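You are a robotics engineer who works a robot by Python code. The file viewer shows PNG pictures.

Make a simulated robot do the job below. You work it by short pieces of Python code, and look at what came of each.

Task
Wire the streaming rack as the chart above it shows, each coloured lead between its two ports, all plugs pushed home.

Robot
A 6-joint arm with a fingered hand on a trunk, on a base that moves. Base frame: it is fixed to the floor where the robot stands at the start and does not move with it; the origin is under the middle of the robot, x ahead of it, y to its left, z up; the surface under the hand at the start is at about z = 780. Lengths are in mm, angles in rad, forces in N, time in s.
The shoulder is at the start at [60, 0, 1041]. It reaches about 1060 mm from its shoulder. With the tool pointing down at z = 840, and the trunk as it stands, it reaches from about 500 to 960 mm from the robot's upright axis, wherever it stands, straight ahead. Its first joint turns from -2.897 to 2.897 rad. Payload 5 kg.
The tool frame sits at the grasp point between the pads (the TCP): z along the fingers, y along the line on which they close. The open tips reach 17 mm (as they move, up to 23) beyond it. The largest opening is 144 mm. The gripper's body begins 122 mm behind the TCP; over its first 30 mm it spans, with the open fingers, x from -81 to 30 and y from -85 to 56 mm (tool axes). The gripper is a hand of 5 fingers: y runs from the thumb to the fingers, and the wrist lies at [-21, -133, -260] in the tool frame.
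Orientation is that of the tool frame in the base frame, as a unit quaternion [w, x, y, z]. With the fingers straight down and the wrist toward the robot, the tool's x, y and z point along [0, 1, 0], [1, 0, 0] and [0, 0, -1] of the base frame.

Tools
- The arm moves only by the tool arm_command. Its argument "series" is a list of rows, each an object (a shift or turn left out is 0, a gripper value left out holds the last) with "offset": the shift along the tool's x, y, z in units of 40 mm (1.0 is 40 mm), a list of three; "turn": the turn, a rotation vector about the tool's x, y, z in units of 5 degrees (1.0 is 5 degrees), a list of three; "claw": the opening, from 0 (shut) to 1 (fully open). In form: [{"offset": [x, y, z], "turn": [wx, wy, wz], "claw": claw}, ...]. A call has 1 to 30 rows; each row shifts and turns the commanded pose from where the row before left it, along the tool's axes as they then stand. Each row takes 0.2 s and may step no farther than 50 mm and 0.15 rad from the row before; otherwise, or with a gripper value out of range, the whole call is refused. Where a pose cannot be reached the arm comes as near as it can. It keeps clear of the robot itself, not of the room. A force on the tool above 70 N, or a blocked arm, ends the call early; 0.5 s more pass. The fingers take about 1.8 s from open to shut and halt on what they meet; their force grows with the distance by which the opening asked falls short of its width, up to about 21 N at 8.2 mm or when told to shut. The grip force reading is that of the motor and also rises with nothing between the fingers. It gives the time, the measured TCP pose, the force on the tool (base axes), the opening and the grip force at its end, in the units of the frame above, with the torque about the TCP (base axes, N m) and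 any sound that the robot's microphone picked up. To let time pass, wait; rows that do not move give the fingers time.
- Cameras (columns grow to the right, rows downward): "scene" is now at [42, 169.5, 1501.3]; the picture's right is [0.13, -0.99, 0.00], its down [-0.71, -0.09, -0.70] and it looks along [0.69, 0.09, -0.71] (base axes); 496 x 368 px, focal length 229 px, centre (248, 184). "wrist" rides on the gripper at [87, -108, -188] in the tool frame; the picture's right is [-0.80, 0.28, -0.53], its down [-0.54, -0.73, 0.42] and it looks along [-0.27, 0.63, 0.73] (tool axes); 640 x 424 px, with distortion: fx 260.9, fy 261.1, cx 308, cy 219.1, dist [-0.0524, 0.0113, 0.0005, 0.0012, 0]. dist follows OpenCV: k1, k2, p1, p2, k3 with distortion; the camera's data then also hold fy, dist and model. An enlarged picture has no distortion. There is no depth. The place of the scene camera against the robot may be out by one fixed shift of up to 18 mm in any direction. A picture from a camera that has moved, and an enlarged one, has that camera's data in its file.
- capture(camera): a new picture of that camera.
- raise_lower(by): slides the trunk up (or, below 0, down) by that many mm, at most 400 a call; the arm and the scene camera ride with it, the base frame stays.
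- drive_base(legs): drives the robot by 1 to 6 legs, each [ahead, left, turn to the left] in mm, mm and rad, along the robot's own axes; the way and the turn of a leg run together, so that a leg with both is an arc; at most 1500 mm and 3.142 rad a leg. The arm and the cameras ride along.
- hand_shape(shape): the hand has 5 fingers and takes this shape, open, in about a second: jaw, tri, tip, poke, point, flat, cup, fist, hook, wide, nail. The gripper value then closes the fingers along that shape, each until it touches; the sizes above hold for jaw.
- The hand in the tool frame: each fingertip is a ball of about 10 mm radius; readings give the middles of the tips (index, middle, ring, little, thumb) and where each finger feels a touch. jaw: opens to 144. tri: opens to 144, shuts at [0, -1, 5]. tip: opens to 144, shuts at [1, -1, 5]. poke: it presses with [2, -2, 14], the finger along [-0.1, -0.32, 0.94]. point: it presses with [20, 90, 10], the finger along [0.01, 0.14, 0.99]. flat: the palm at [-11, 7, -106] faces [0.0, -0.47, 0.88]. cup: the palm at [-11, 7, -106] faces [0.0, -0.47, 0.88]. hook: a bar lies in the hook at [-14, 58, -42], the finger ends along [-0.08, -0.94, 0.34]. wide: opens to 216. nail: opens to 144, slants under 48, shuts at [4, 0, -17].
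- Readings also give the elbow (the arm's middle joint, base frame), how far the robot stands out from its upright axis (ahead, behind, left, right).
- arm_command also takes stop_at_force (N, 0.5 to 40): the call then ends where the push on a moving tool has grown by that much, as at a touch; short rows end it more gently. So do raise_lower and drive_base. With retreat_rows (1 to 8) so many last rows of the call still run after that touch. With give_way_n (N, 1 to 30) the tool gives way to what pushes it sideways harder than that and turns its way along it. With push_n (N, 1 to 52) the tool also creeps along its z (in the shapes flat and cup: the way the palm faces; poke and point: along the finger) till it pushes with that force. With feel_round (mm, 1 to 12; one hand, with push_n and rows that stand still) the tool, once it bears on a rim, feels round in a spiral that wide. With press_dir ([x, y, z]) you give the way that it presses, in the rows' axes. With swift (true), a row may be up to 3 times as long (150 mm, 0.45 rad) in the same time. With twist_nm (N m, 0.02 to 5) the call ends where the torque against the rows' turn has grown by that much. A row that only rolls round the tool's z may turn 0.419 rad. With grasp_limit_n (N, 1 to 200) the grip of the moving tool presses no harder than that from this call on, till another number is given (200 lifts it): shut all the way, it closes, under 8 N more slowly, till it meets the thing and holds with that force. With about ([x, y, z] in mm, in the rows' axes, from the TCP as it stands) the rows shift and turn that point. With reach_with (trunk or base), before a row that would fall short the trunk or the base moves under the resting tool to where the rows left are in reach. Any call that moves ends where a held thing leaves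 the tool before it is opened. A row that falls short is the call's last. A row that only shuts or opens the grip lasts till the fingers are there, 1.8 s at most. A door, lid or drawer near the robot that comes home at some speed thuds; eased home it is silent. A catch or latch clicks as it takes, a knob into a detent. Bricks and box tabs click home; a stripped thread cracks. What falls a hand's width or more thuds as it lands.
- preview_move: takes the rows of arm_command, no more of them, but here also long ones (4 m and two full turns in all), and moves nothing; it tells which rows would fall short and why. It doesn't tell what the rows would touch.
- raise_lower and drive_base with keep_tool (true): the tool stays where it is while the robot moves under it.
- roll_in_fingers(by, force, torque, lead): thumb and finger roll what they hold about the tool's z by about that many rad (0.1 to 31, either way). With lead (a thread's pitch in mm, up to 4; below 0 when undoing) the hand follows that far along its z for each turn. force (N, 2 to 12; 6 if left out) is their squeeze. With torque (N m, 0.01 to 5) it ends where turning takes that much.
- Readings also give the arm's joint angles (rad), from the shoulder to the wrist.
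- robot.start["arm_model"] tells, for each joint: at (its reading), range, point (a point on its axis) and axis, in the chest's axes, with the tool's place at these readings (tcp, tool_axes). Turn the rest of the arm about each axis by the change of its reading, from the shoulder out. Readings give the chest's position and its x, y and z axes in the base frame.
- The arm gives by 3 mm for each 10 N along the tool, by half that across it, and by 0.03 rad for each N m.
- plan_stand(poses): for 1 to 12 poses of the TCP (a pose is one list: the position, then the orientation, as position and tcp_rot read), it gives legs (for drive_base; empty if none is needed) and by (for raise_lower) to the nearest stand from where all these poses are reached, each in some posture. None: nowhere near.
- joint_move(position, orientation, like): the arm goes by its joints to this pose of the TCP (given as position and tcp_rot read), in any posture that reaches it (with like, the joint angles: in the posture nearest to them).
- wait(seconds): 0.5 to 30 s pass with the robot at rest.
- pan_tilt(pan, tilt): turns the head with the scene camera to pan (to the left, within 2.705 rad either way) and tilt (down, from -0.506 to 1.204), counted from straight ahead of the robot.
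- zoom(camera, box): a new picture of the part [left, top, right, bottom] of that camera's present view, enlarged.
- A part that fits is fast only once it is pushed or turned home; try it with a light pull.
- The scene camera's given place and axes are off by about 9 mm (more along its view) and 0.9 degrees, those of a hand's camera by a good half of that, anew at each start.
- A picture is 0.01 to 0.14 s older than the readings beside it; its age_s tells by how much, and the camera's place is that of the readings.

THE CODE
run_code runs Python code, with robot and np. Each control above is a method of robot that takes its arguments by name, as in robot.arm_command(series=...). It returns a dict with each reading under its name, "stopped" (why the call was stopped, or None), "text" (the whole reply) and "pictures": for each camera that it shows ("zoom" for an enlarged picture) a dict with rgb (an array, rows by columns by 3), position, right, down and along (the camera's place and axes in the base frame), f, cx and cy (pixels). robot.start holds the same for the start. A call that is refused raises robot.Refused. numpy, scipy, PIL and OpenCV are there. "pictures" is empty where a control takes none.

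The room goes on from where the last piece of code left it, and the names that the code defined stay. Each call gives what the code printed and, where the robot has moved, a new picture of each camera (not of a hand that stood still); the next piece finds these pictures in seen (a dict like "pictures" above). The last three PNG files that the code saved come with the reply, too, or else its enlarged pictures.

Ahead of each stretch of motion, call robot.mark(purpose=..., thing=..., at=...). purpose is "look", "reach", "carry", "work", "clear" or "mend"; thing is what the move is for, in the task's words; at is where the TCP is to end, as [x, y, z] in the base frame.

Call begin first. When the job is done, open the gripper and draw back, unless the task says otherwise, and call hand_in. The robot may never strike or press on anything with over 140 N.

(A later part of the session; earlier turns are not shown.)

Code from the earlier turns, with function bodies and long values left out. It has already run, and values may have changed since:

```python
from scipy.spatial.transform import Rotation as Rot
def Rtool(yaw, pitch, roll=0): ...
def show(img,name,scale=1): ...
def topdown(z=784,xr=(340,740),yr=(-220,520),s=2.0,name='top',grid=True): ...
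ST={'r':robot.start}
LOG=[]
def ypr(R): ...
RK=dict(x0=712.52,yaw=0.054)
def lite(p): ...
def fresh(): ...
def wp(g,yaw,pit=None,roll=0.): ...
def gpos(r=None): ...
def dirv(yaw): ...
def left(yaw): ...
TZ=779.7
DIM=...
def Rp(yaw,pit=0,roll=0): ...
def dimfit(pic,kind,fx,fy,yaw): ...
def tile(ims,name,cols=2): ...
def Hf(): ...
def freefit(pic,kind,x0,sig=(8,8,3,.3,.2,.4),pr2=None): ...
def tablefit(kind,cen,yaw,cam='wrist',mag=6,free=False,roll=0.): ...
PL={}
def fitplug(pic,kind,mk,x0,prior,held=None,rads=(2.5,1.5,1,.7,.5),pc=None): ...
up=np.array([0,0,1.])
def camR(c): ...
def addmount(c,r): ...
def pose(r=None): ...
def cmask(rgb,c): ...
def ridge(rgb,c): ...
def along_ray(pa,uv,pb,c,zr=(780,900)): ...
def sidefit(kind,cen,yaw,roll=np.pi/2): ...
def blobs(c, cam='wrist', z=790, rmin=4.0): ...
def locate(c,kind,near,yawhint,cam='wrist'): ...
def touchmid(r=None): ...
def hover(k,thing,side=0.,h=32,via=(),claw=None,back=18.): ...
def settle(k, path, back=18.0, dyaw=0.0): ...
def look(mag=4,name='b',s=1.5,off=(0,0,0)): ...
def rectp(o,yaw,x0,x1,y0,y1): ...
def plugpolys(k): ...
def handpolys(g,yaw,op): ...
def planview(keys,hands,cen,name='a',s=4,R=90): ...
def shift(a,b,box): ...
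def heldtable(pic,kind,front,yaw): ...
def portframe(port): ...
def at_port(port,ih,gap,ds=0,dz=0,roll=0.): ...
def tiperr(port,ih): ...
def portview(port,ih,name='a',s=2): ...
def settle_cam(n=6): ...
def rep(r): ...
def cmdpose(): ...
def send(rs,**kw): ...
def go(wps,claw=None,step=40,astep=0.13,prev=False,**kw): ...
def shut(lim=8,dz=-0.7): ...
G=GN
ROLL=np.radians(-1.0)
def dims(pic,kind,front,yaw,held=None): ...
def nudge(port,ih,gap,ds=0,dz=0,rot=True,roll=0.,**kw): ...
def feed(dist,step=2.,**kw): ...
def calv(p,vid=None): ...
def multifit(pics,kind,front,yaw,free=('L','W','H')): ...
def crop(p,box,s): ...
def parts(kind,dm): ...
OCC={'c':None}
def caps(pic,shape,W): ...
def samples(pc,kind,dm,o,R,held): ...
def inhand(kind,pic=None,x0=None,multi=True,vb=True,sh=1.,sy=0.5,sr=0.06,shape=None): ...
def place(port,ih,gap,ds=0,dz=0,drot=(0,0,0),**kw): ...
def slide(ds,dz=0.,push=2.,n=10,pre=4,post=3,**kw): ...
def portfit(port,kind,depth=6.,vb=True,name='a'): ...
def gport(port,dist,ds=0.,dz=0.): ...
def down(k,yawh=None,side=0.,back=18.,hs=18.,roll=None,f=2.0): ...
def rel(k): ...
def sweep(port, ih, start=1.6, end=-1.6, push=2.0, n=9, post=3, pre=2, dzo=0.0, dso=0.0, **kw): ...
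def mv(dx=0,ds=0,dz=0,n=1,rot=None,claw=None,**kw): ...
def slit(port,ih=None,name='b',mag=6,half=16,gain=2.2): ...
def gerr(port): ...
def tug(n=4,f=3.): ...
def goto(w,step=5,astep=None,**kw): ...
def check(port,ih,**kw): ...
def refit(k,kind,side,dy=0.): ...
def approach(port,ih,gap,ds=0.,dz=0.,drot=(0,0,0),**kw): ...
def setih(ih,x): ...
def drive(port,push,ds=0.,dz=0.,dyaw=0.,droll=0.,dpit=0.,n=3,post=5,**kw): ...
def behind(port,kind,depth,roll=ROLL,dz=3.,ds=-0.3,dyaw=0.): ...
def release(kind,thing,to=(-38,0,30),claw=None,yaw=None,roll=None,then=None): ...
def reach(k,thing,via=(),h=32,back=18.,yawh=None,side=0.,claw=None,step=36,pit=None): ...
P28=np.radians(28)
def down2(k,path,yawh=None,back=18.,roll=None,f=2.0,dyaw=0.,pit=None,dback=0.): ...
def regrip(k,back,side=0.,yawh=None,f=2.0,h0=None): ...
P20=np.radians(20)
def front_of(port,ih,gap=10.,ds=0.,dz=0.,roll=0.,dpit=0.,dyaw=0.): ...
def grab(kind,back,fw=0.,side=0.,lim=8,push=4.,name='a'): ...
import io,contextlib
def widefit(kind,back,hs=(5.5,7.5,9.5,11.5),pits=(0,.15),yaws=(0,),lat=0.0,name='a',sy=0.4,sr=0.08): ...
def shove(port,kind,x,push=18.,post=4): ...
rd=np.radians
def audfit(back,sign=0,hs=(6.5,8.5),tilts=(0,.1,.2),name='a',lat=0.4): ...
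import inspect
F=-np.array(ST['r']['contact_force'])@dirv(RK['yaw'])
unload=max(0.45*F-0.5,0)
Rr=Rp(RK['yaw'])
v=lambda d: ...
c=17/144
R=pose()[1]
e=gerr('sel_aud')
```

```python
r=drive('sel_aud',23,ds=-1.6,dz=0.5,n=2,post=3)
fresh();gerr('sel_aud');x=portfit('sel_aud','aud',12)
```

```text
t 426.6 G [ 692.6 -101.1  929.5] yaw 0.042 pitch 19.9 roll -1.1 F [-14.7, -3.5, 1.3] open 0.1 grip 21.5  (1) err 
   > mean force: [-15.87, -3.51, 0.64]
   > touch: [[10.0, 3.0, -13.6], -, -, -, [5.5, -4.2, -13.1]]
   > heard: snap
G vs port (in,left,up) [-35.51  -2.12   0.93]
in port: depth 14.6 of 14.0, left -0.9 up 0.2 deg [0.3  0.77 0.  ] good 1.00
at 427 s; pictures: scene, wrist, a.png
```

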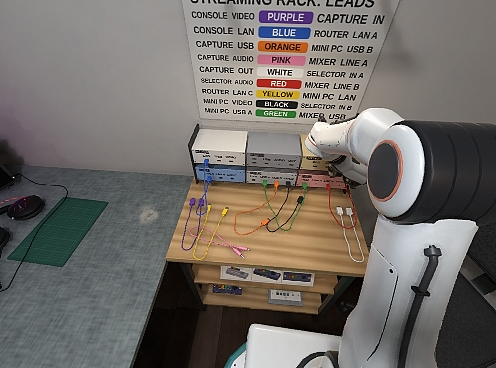

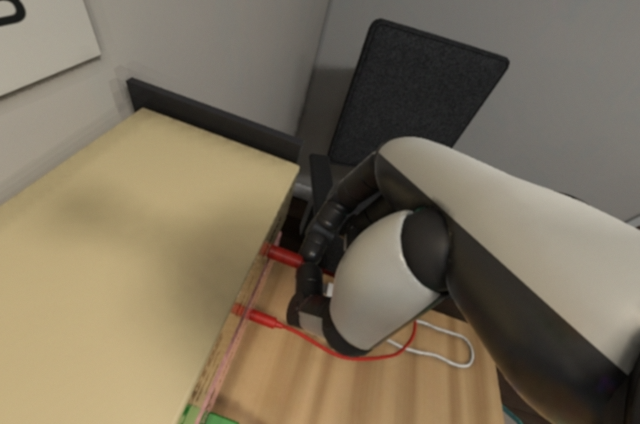

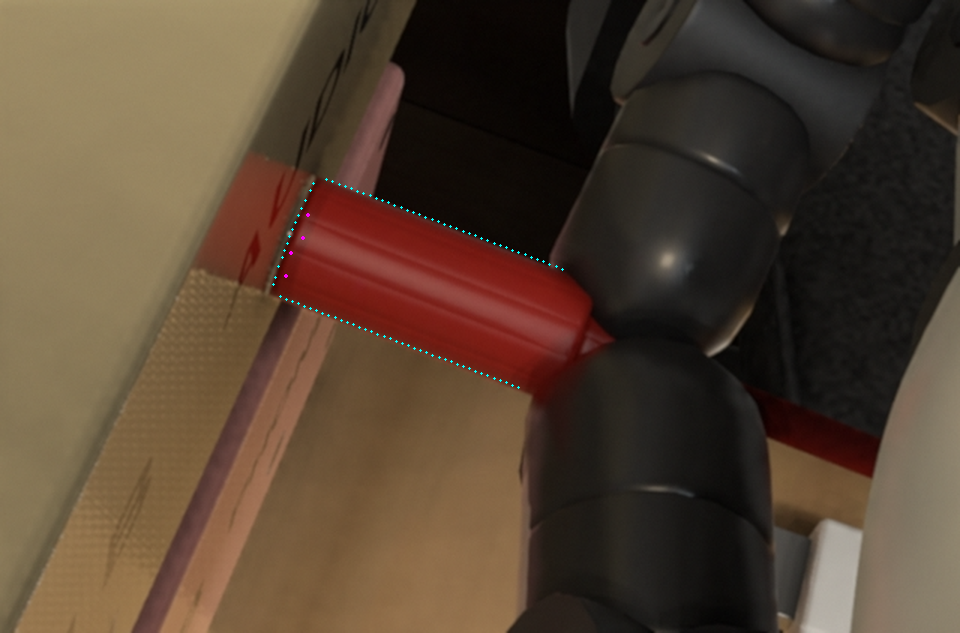

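```python
LOG.append('sel_aud home') if isinstance(LOG,list) else None
topdown(xr=(370,740),yr=(100,520),s=2.6,name='a')
topdown(xr=(370,740),yr=(-220,200),s=2.6,name='b')
```

```text
at 427 s; pictures: a.png, b.png
```

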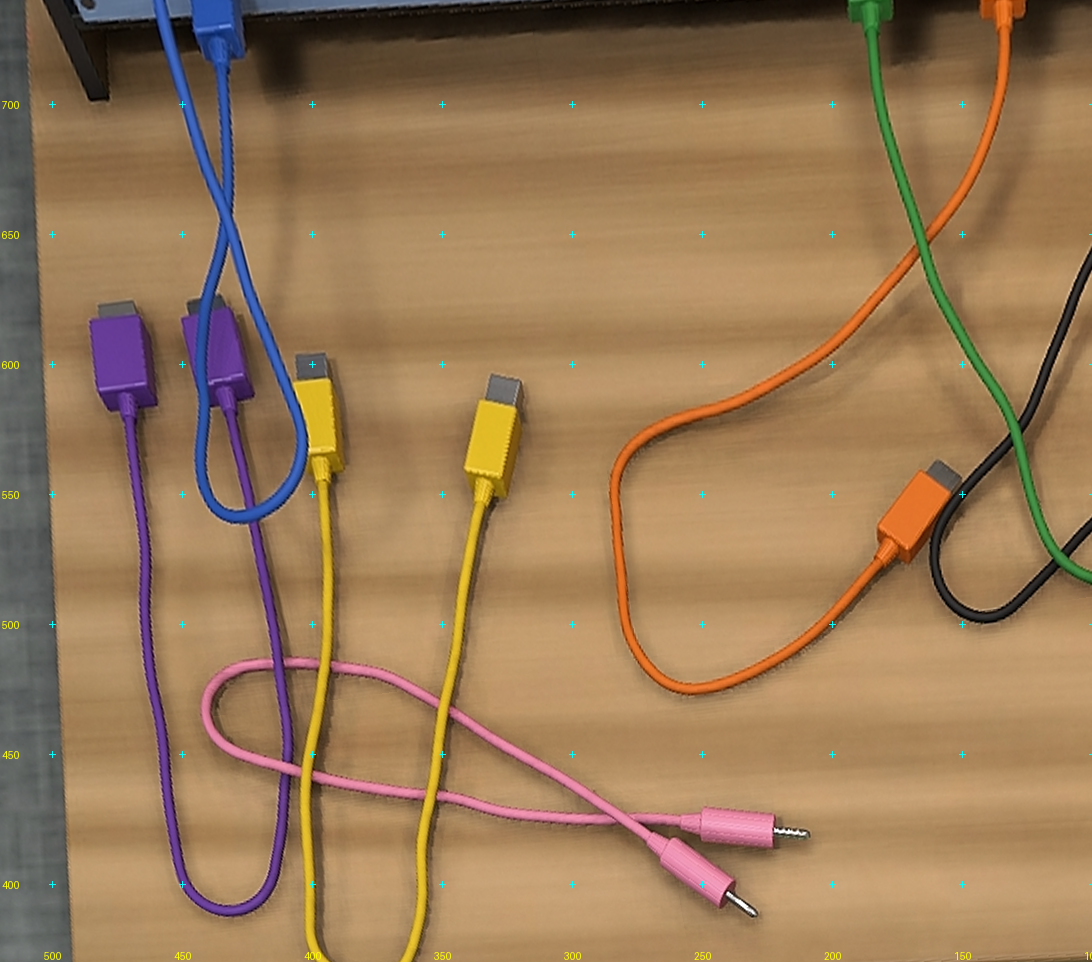

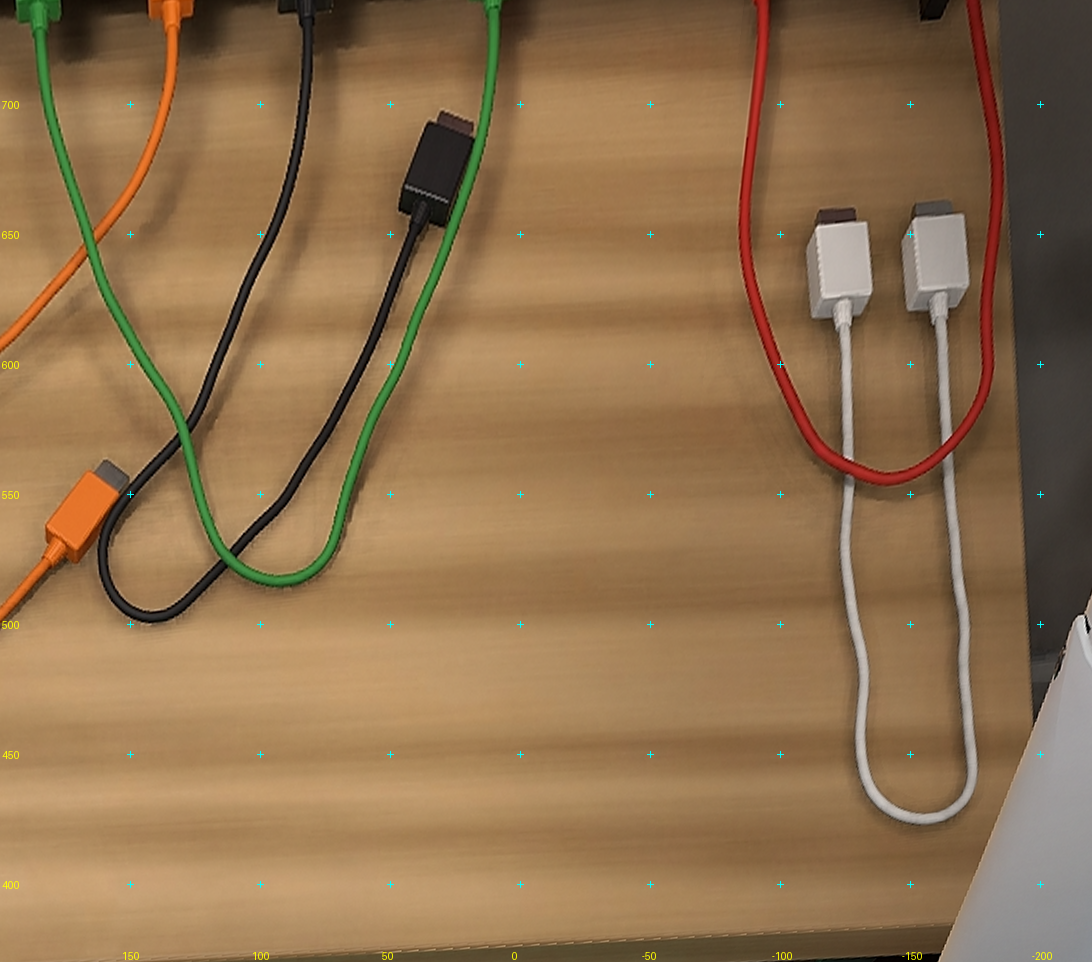

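```python
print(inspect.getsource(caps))
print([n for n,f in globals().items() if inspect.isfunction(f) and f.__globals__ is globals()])
fresh();OCC['c']=None
k=tablefit('lan',(571,331),-0.2,cam='scene');show(np.array(k['im']),'a',1.5);PL['y2']=k
k=tablefit('lan',(578,397),0.05,cam='scene');show(np.array(k['im']),'b',1.5);PL['y1']=k
```

```text
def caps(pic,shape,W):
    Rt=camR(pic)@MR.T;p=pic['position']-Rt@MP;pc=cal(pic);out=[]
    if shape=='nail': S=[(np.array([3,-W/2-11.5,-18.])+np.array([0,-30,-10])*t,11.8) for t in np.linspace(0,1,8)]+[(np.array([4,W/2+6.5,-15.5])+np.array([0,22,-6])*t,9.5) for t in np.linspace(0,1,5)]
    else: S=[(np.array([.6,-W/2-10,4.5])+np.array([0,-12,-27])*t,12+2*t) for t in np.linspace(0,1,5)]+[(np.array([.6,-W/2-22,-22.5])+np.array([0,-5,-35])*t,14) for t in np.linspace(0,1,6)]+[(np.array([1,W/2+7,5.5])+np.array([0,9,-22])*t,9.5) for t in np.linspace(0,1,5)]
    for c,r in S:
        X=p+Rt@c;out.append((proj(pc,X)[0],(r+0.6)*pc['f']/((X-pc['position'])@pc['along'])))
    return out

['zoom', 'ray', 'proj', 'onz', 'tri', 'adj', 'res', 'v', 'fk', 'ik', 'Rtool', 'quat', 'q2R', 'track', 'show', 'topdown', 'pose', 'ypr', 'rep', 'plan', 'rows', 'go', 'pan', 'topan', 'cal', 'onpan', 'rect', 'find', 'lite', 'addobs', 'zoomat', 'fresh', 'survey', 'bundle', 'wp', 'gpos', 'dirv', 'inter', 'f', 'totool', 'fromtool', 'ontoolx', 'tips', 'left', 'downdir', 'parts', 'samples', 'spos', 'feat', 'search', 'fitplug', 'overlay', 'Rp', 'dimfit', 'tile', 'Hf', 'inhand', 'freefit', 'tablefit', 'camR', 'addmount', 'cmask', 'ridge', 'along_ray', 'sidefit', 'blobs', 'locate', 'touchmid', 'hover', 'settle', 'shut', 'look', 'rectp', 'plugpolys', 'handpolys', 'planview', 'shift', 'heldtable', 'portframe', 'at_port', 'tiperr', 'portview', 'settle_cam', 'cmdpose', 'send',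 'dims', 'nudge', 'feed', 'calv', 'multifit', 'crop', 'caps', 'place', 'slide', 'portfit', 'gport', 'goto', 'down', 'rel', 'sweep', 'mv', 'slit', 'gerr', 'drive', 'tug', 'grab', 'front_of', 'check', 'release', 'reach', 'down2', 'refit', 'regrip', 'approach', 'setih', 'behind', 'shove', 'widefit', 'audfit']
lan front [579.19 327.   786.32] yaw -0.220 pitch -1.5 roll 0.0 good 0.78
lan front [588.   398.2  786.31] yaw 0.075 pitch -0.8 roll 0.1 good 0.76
at 427 s; pictures: a.png, b.png
```

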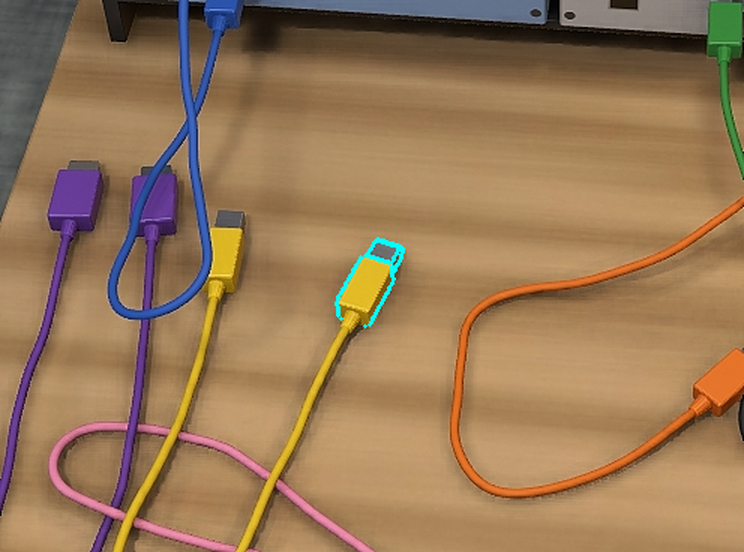

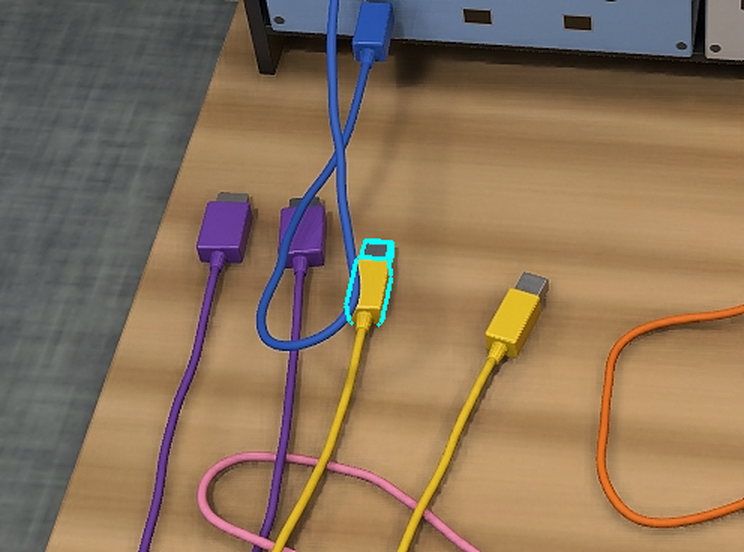

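```python
via=release('aud','red plug in the selector',to=(-50,10,28))
PIT=P28
via+= [wp([590,60,945],0.0,P20+0.05,roll=ROLL),wp([555,270,870],-0.15,P28,roll=ROLL)]
k=reach(PL['y2'],'yellow plug',via=via,h=32,back=25.,yawh=-0.18,step=42)
```

```text
t 428.1 G [691.9 -98.2 929.3] yaw 0.051 pitch 19.8 roll -1.2 F [-0.5, 0.4, 0.2] open 20.8 grip 0.0  (1) err [ 5.4  3.2 -0.3]
   > mean force: [-0.1, 0.05, 0.06]
t 431.4 G [553.3 335.7 813.3] yaw -0.181 pitch 27.7 roll -1.0 F [-0.3, 1.6, 0.1] open 23.2 grip 0.1  (1) err [-1.6  3.2  1.6]
lan front [577.62 327.75 786.19] yaw -0.220 pitch -0.3 roll 0.1 good 0.79
G vs plug: back 25.5 left 2.5 dyaw 0.039
at 431 s; pictures: scene, wrist, a.png
```

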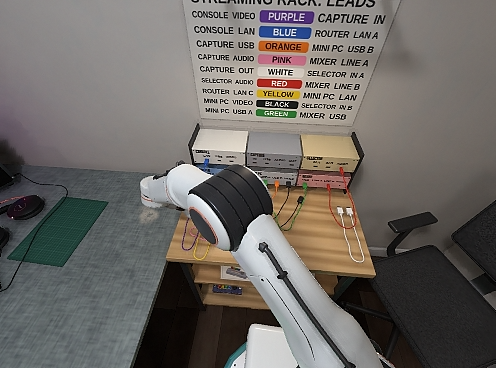

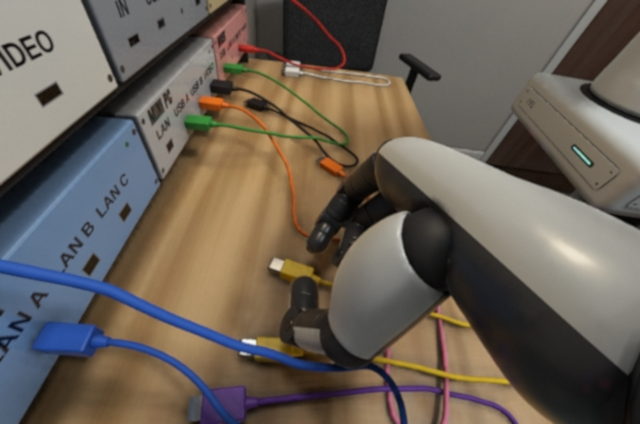

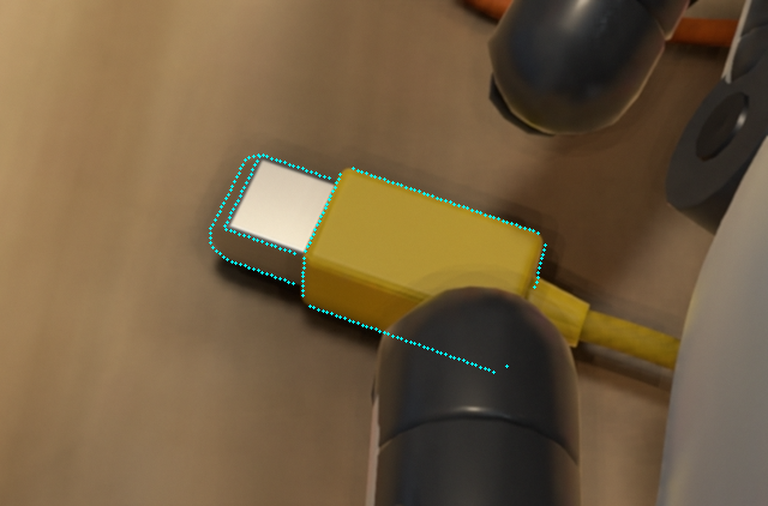

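```python
r=down2(k,[(-3,22),(-7,19),(-13,17.5),(-18,15)],yawh=-0.18,back=25.,dyaw=0.12,pit=P28)
k=refit(k,'lan',3.,dy=0.)
```

```text
t 433.9 G [550.7 316.4 791.4] yaw -0.064 pitch 28.0 roll -0.9 F [-0.5, -0.1, 0.7] open 23.5 grip 0.1 STOP (1) err 
   > touch: [-, -, -, -, [-3.5, -25.6, -8.1]]
   > stopped in row 9: the force on the tool changed by as much as was asked
height 11.7
lan front [566.96 316.04 786.31] yaw -0.129 pitch -0.5 roll -0.0 good 0.48
G vs plug: back 16.2 left -1.8 dyaw 0.065
at 434 s; pictures: scene, wrist, a.png
```

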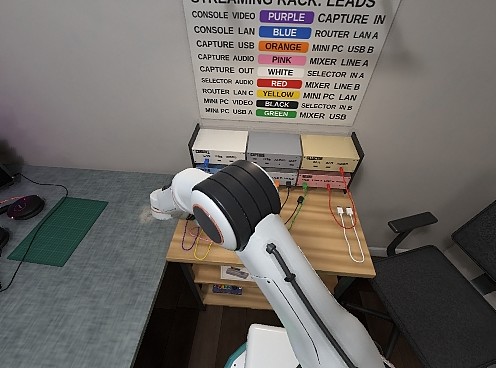

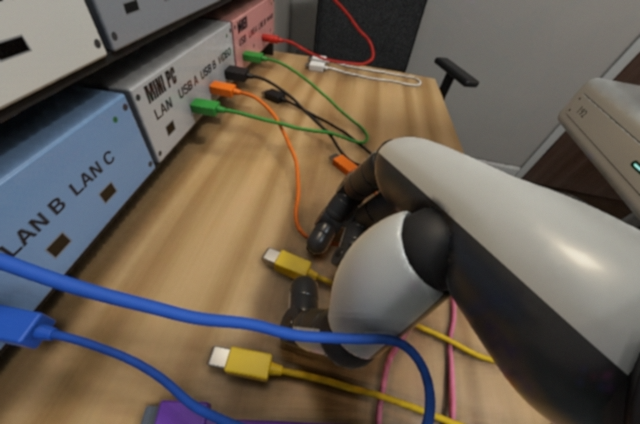

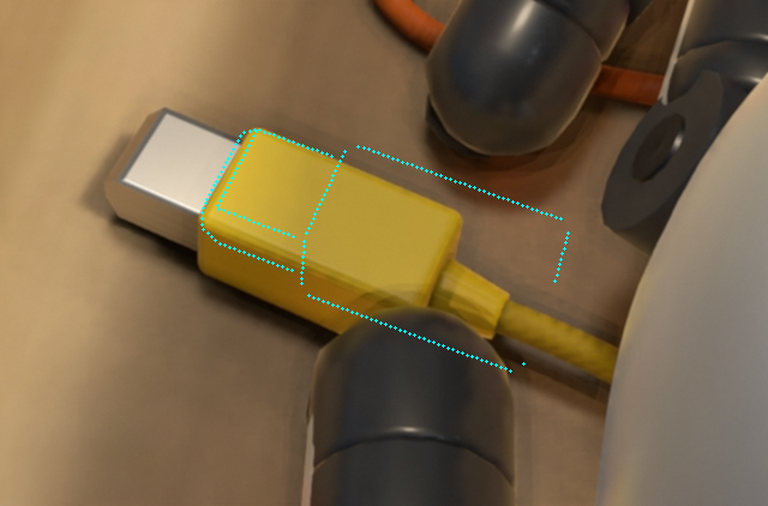

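```python
def refit(k,kind,side,dy=0.,back=18.):
    fresh();OCC['c']=None;yw=ypr(pose()[1])[0];best=None
    for d in (0,.15,-.15):
        with contextlib.redirect_stdout(io.StringIO()) as f:
            t=tablefit(kind,(gpos()+dirv(yw)*(back-14)+left(yw)*side)[:2],yw+dy+d)
        gd=float(f.getvalue().split()[-1])
        if best is None or gd>best[0]: best=(gd,t,f.getvalue())
        if gd>0.8: break
    print(best[2].strip());rel(best[1]);show(np.array(best[1]['im']),'a',1.2);return best[1]
k=refit(k,'lan',1.,dy=-0.15,back=28)
```

```text
lan front [578.71 316.67 786.21] yaw -0.203 pitch -1.6 roll 0.0 good 0.84
G vs plug: back 27.4 left -5.9 dyaw 0.140
at 434 s; pictures: a.png
```

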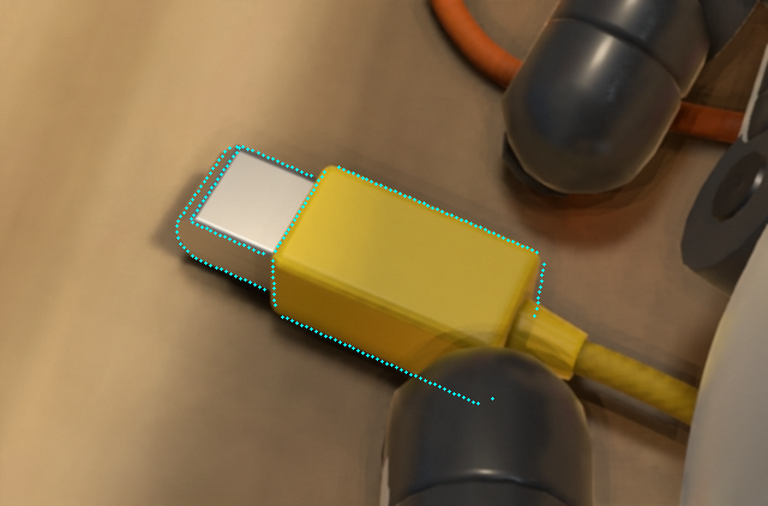

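```python
def grab(kind,back,fw=0.,side=0.,lim=8,push=4.,name='a',dyaw=0.,n=1):
    p,R=pose();a=np.array(ypr(R));yw=a[0];dn=[float(x) for x in -R.T@up]
    R1=Rtool(a[0]+dyaw,a[1],a[2]);g=gpos()+dirv(yw)*fw+left(yw)*side
    row={'offset':[float(x)/n for x in R.T@(g-R1@G-p)/40],'turn':[float(x)/n for x in Rot.from_matrix(R.T@R1).as_rotvec()/np.radians(5)]}
    send([dict(row) for i in range(n)]+[{},{'claw':0.0},{'claw':0.0}],grasp_limit_n=lim,push_n=push,press_dir=dn)
    print('height %.1f'%(gpos()[2]-TZ),ST['r']['fingertips'][0],ST['r']['fingertips'][4])
    fresh();ih=inhand(kind,x0=[-back,-0.3,gpos()[2]-TZ-DIM[kind]['H']/2,0,0,0.017],sh=0.5,sy=1.0);show(np.array(ih['im']),name,1.0);return ih
ih=grab('lan',24,fw=4.0,side=1.5,dyaw=-0.09,lim=10,push=3)
```

```text
t 435.4 G [553.4 318.5 790.6] yaw -0.150 pitch 27.8 roll -1.0 F [-0.7, 0.9, 2.5] open 10.2 grip 9.7  (1) err 
   > mean force: [-0.36, 0.57, 2.88]
   > touch: [[4.6, 6.3, -15.8], -, -, -, [2.2, -12.9, -15.1]]
height 10.9 [4.6, 12.9, -16.1] [4.2, -19.0, -17.9]
inhand [-23.69  -1.05   4.47] deg [-1.93 -0.64  2.86] good 0.99
at 435 s; pictures: scene, wrist, a.png
```

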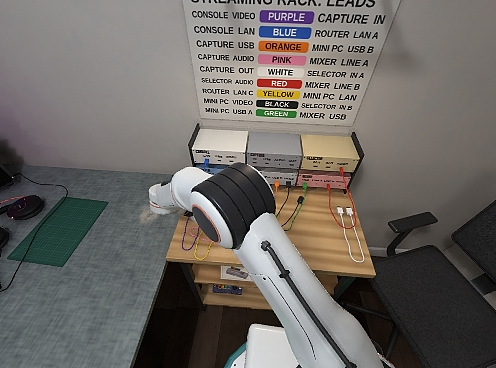

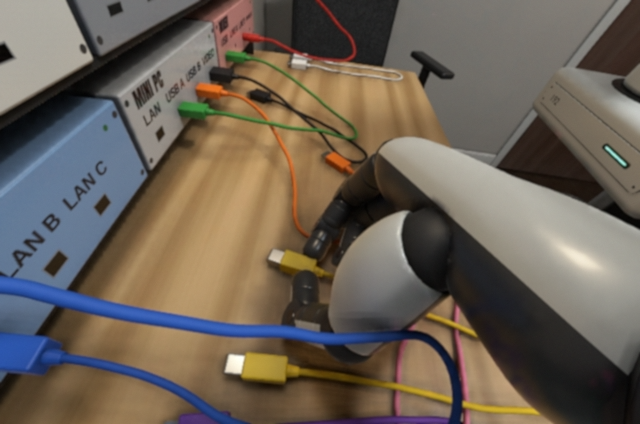

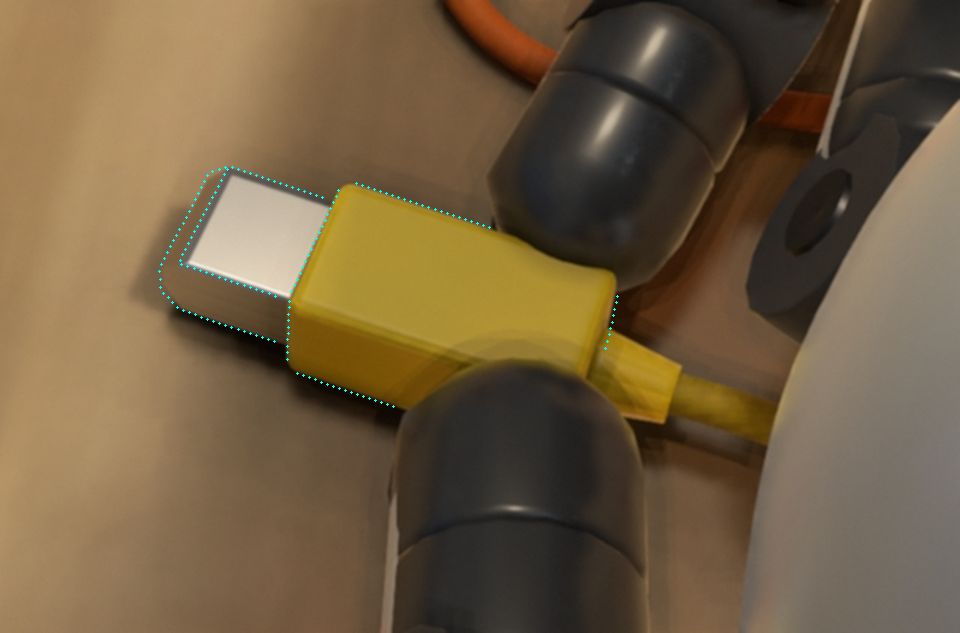

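```python
w=front_of('pc_lan',ih,gap=10,dpit=rd(-6),roll=rd(-1))
robot.mark(purpose='carry',thing='yellow plug to the mini PC LAN port',at=[float(x) for x in w[0]])
g=gpos();ST['cmd']=None
r=go([wp(g+up*22+[0,-3,0],-0.15,roll=ROLL)],step=8,grasp_limit_n=14)
r=go([wp([562,270,850],-0.12,rd(26),roll=ROLL),wp([605,232,858],0.0,rd(23),roll=rd(-2)),w],step=24,astep=0.1)
ih=check('pc_lan',ih);slit('pc_lan')
topdown(xr=(370,740),yr=(100,520),s=2.2,name='c')
```

```text
t 436.7 G [554.5 314.5 811.6] yaw -0.150 pitch 27.9 roll -1.0 F [-0.8, 0.3, -0.5] open 8.3 grip 6.2  (1) err [ 1.1 -1.  -1. ]
   > touch: [[3.9, 5.4, -15.6], -, -, -, [2.8, -9.1, -17.7]]
t 439.1 G [664.8 231.  841.6] yaw 0.048 pitch 22.2 roll -2.2 F [-0.6, 1.3, -0.1] open 7.9 grip 6.3  (1) err [-0.3  0.9 -0.4]
   > touch: [[4.0, 5.7, -14.8], -, -, -, [3.1, -8.5, -18.7]]
inhand [-23.77  -0.26   5.36] deg [ 1.99 -0.58  1.55] good 0.96
tip vs port (in, left, up) [-10.35   1.94  -2.63] angles [ 1.7  -6.44 -0.42]
px/mm 28.267033397007438
at 439 s; pictures: scene, wrist, a.png, b.png, c.png
```

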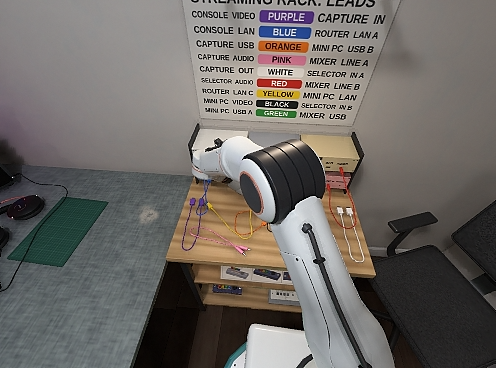

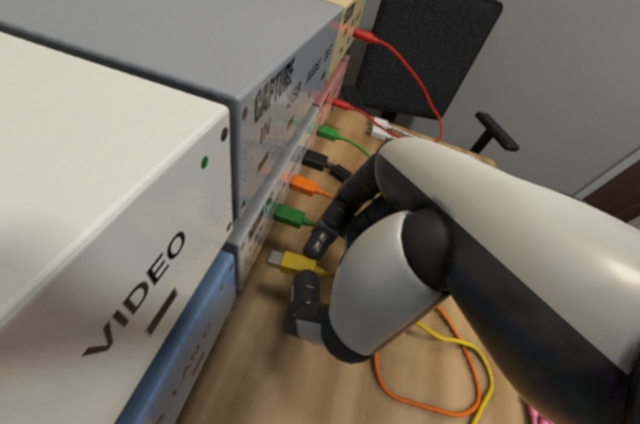

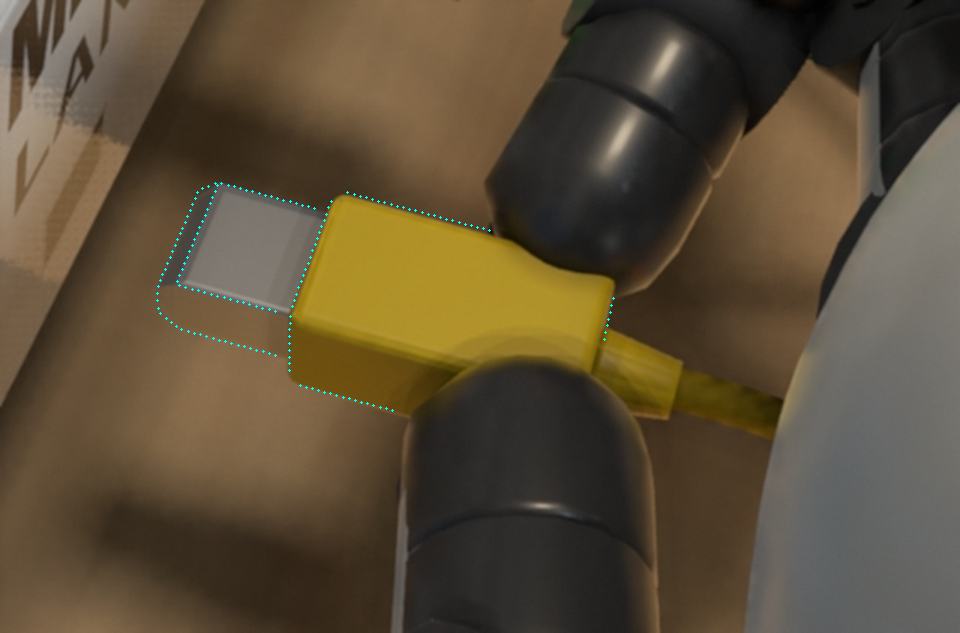

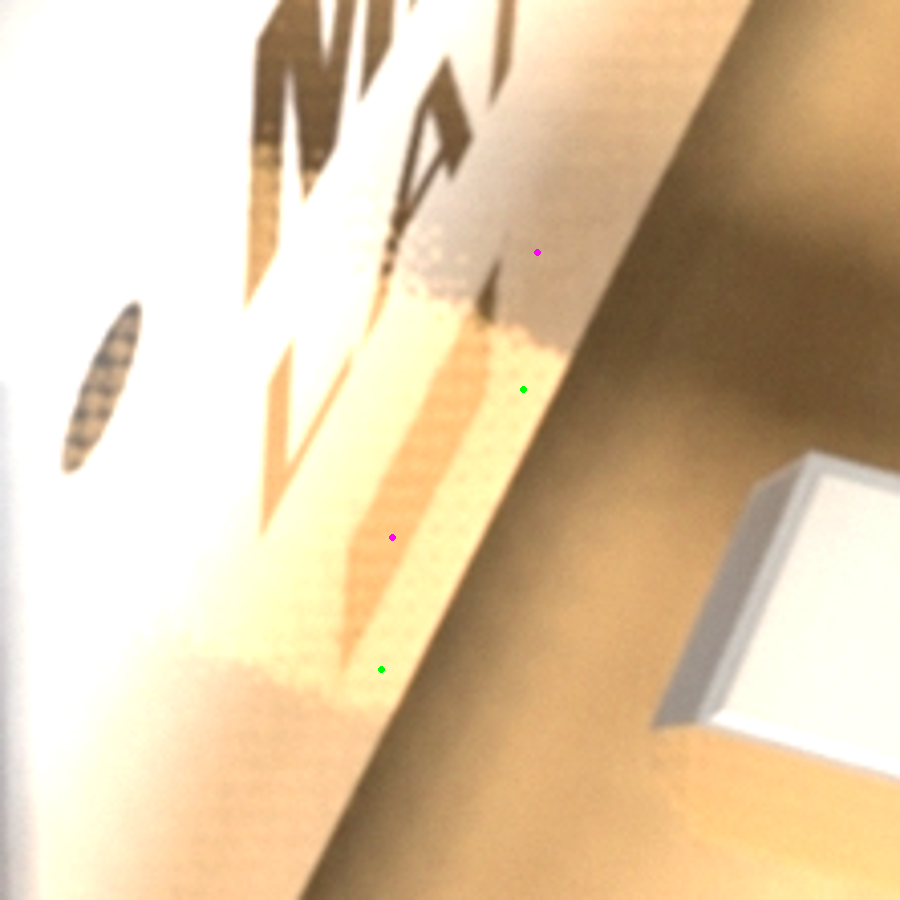

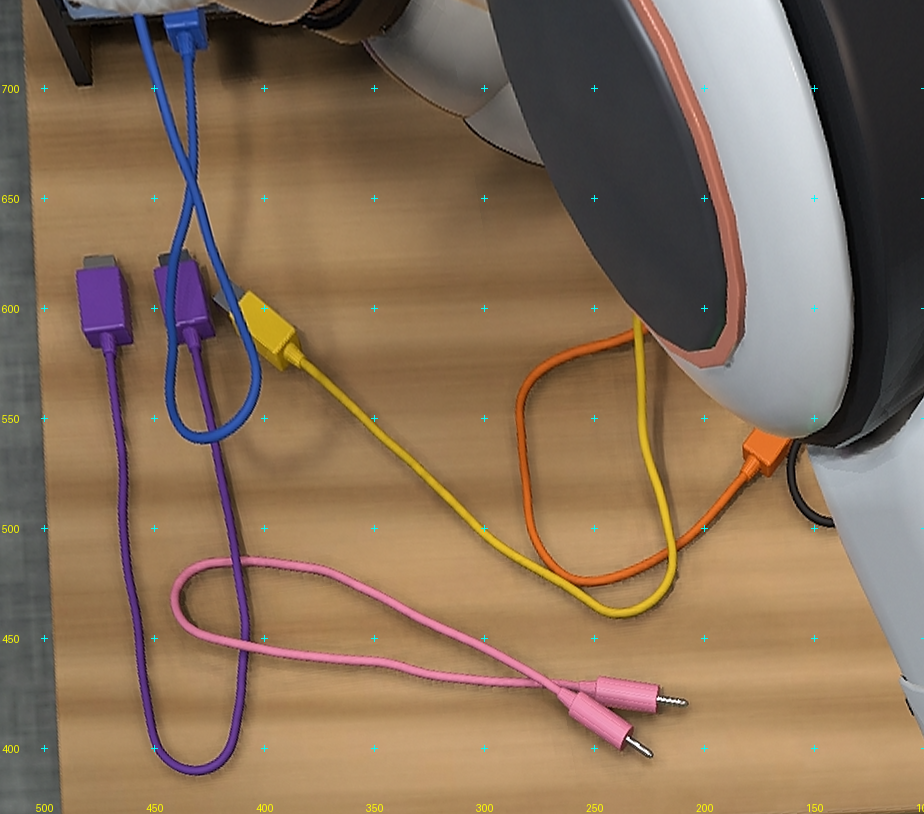

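```python
r=approach('pc_lan',ih,1.5,ds=-0.3,dz=0.2,drot=(-0.035,0,0))
ih=check('pc_lan',ih);slit('pc_lan',gain=1.3)
```

```text
t 440.4 G [674.2 228.1 842.3] yaw 0.012 pitch 22.1 roll -2.4 F [0.0, 0.2, 0.2] open 7.9 grip 6.5  (1) err [ 0.5 -1.8 -0.8]
   > touch: [[4.2, 5.6, -14.8], -, -, -, [2.2, -8.7, -18.1]]
inhand [-23.88  -0.18   6.  ] deg [ 1.38 -0.67  0.85] good 0.96
tip vs port (in, left, up) [-1.07 -3.3  -2.67] angles [-1.01 -6.59 -1.38]
px/mm 28.13286563278147
at 440 s; pictures: scene, wrist, a.png, b.png
```

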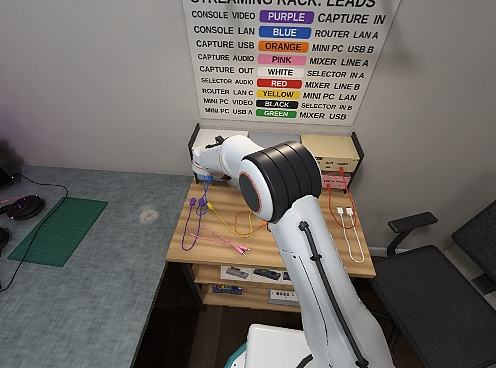

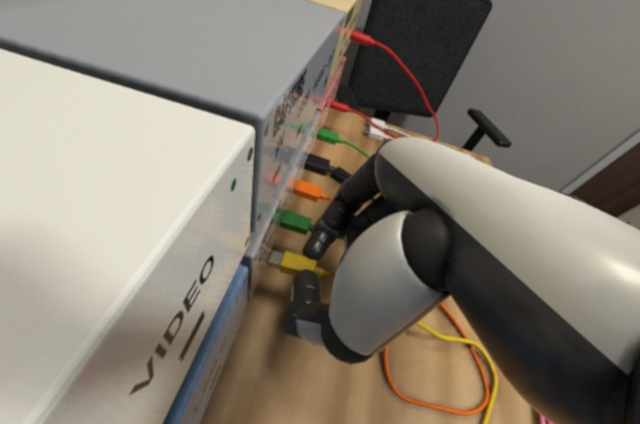

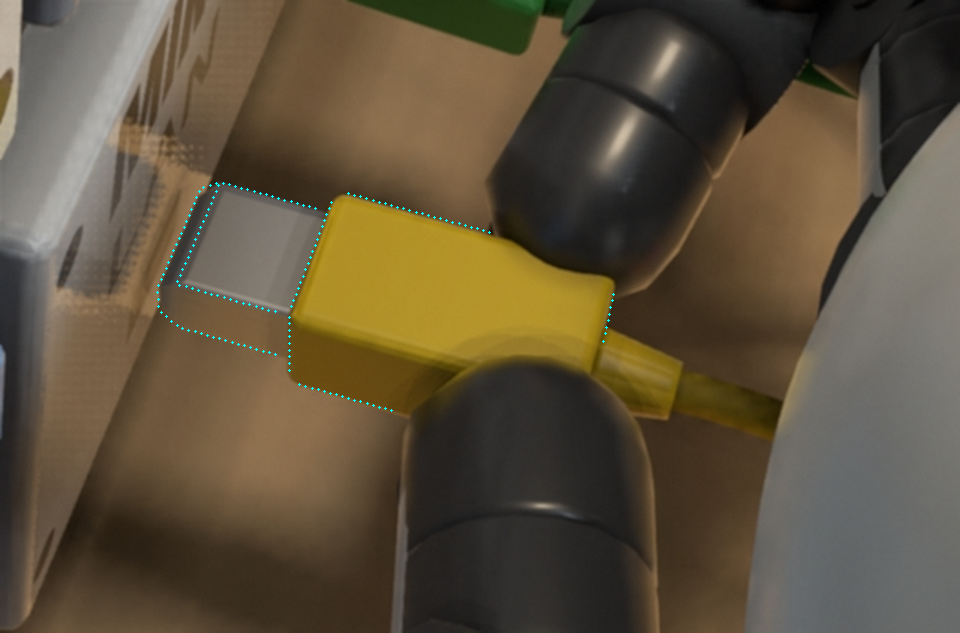

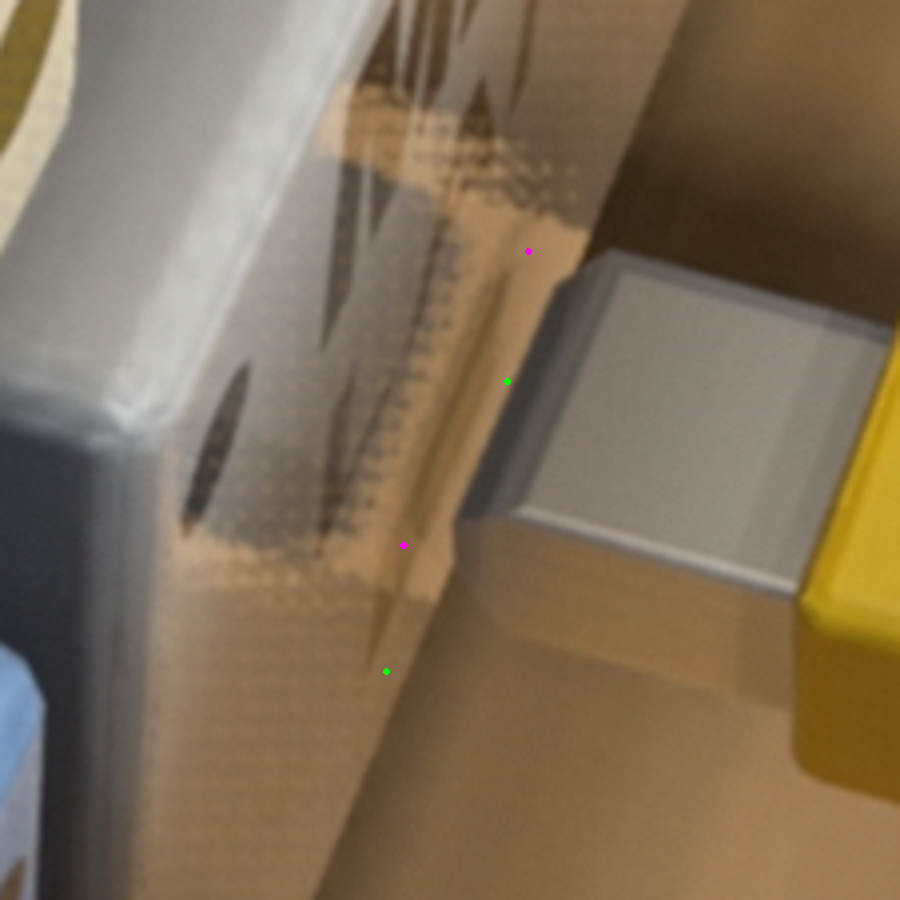

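```python
def adjust(ds=0,dz=0,dx=0,dyaw=0,dpit=0,droll=0,ih=None,n=1):
    # small correction about the plug's tip, relative to the commanded pose
    p,R=pose();a=np.array(ypr(R));R1=Rtool(a[0]+dyaw,a[1]+dpit,a[2]+droll)
    T=G if ih is None else ih['o']+ih['R']@[DIM[ih['kind']]['sl'],0,0]
    t=p+R@T+Rp(RK['yaw'])@np.array([dx,ds,dz],float)
    row={'offset':[float(x)/n for x in R.T@(t-R1@T-p)/40],'turn':[float(x)/n for x in Rot.from_matrix(R.T@R1).as_rotvec()/np.radians(5)]}
    return send([dict(row) for i in range(n)])
robot.mark(purpose='work',thing='yellow plug into the mini PC LAN port',at=[float(x) for x in pose()[0]+dirv(RK['yaw'])*8])
r=adjust(ds=2.4,dz=0.9,dyaw=0.01,droll=rd(0.6),ih=ih)
fresh();e=tiperr('pc_lan',ih);slit('pc_lan',gain=1.3)
```

```text
t 441.0 G [674.5 229.8 844.4] yaw 0.021 pitch 22.1 roll -1.5 F [-0.9, 0.5, 0.7] open 7.9 grip 6.6  (1) err [ 0.9 -2.   0.3]
   > touch: [[3.4, 5.7, -15.0], -, -, -, [2.9, -8.6, -18.0]]
tip vs port (in, left, up) [-0.66 -1.18 -0.62] angles [-0.4  -6.65 -0.55]
px/mm 28.256026611429004
at 441 s; pictures: scene, wrist, b.png
```

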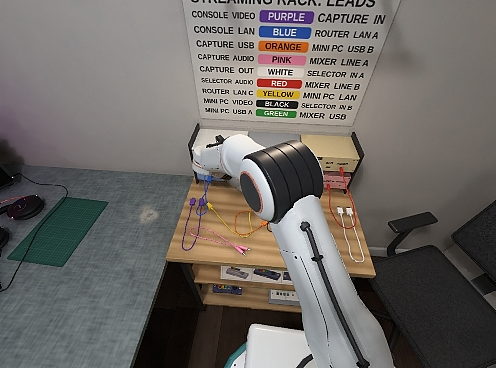

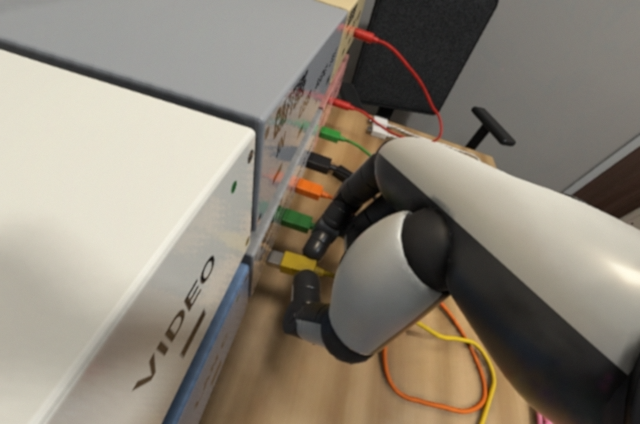

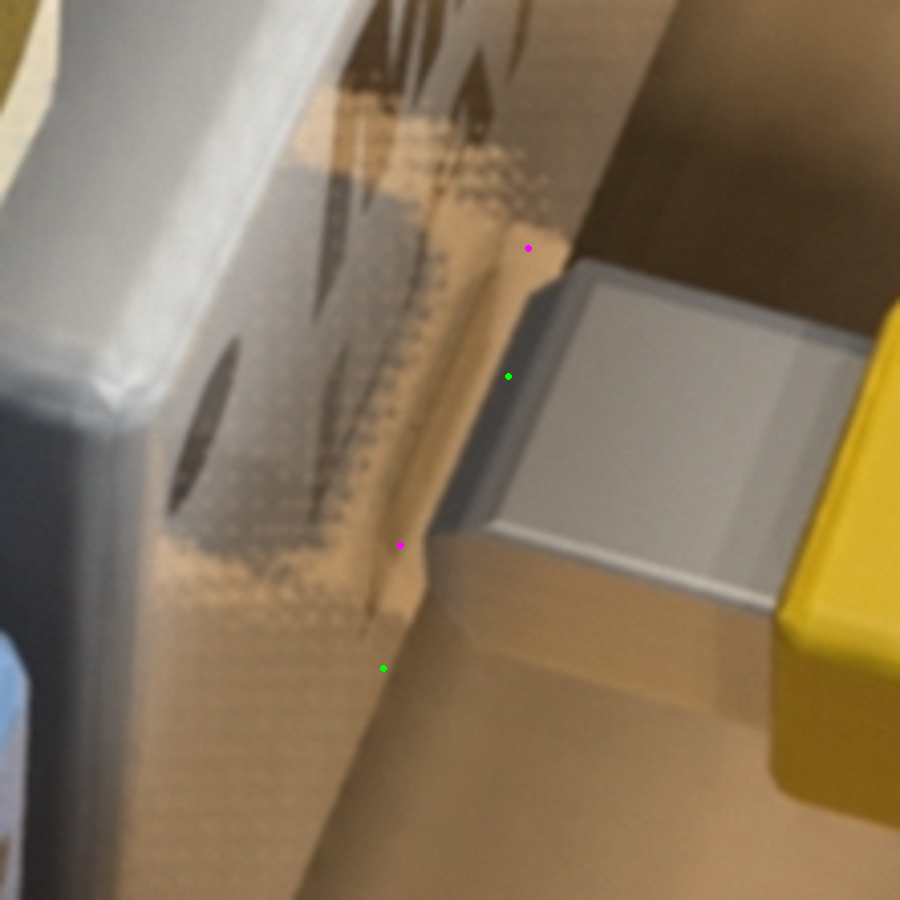

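```python
r=drive('pc_lan',3,ds=0.1,dz=-0.5,n=2,post=5)
fresh();gerr('pc_lan');e=tiperr('pc_lan',ih);slit('pc_lan',gain=1.3);x=portfit('pc_lan','lan',4)
```

```text
t 442.9 G [677.5 230.8 843.5] yaw 0.020 pitch 22.0 roll -1.4 F [-2.0, -1.2, -0.3] open 8.0 grip 8.3  (1) err 
   > mean force: [-0.84, 0.12, 0.23]
   > touch: [[3.8, 5.8, -14.1], -, -, -, [2.4, -8.7, -18.0]]
G vs port (in,left,up) [-34.4   -0.48   9.68]
tip vs port (in, left, up) [ 2.38 -0.3  -1.55] angles [-0.4  -6.71 -0.39]
px/mm 28.279084750175137
in port: depth 2.6 of 13.2, left -0.3 up -0.4 deg [ 0.93 -2.58 -0.41] good 0.95
at 443 s; pictures: scene, wrist, b.png, a.png
```

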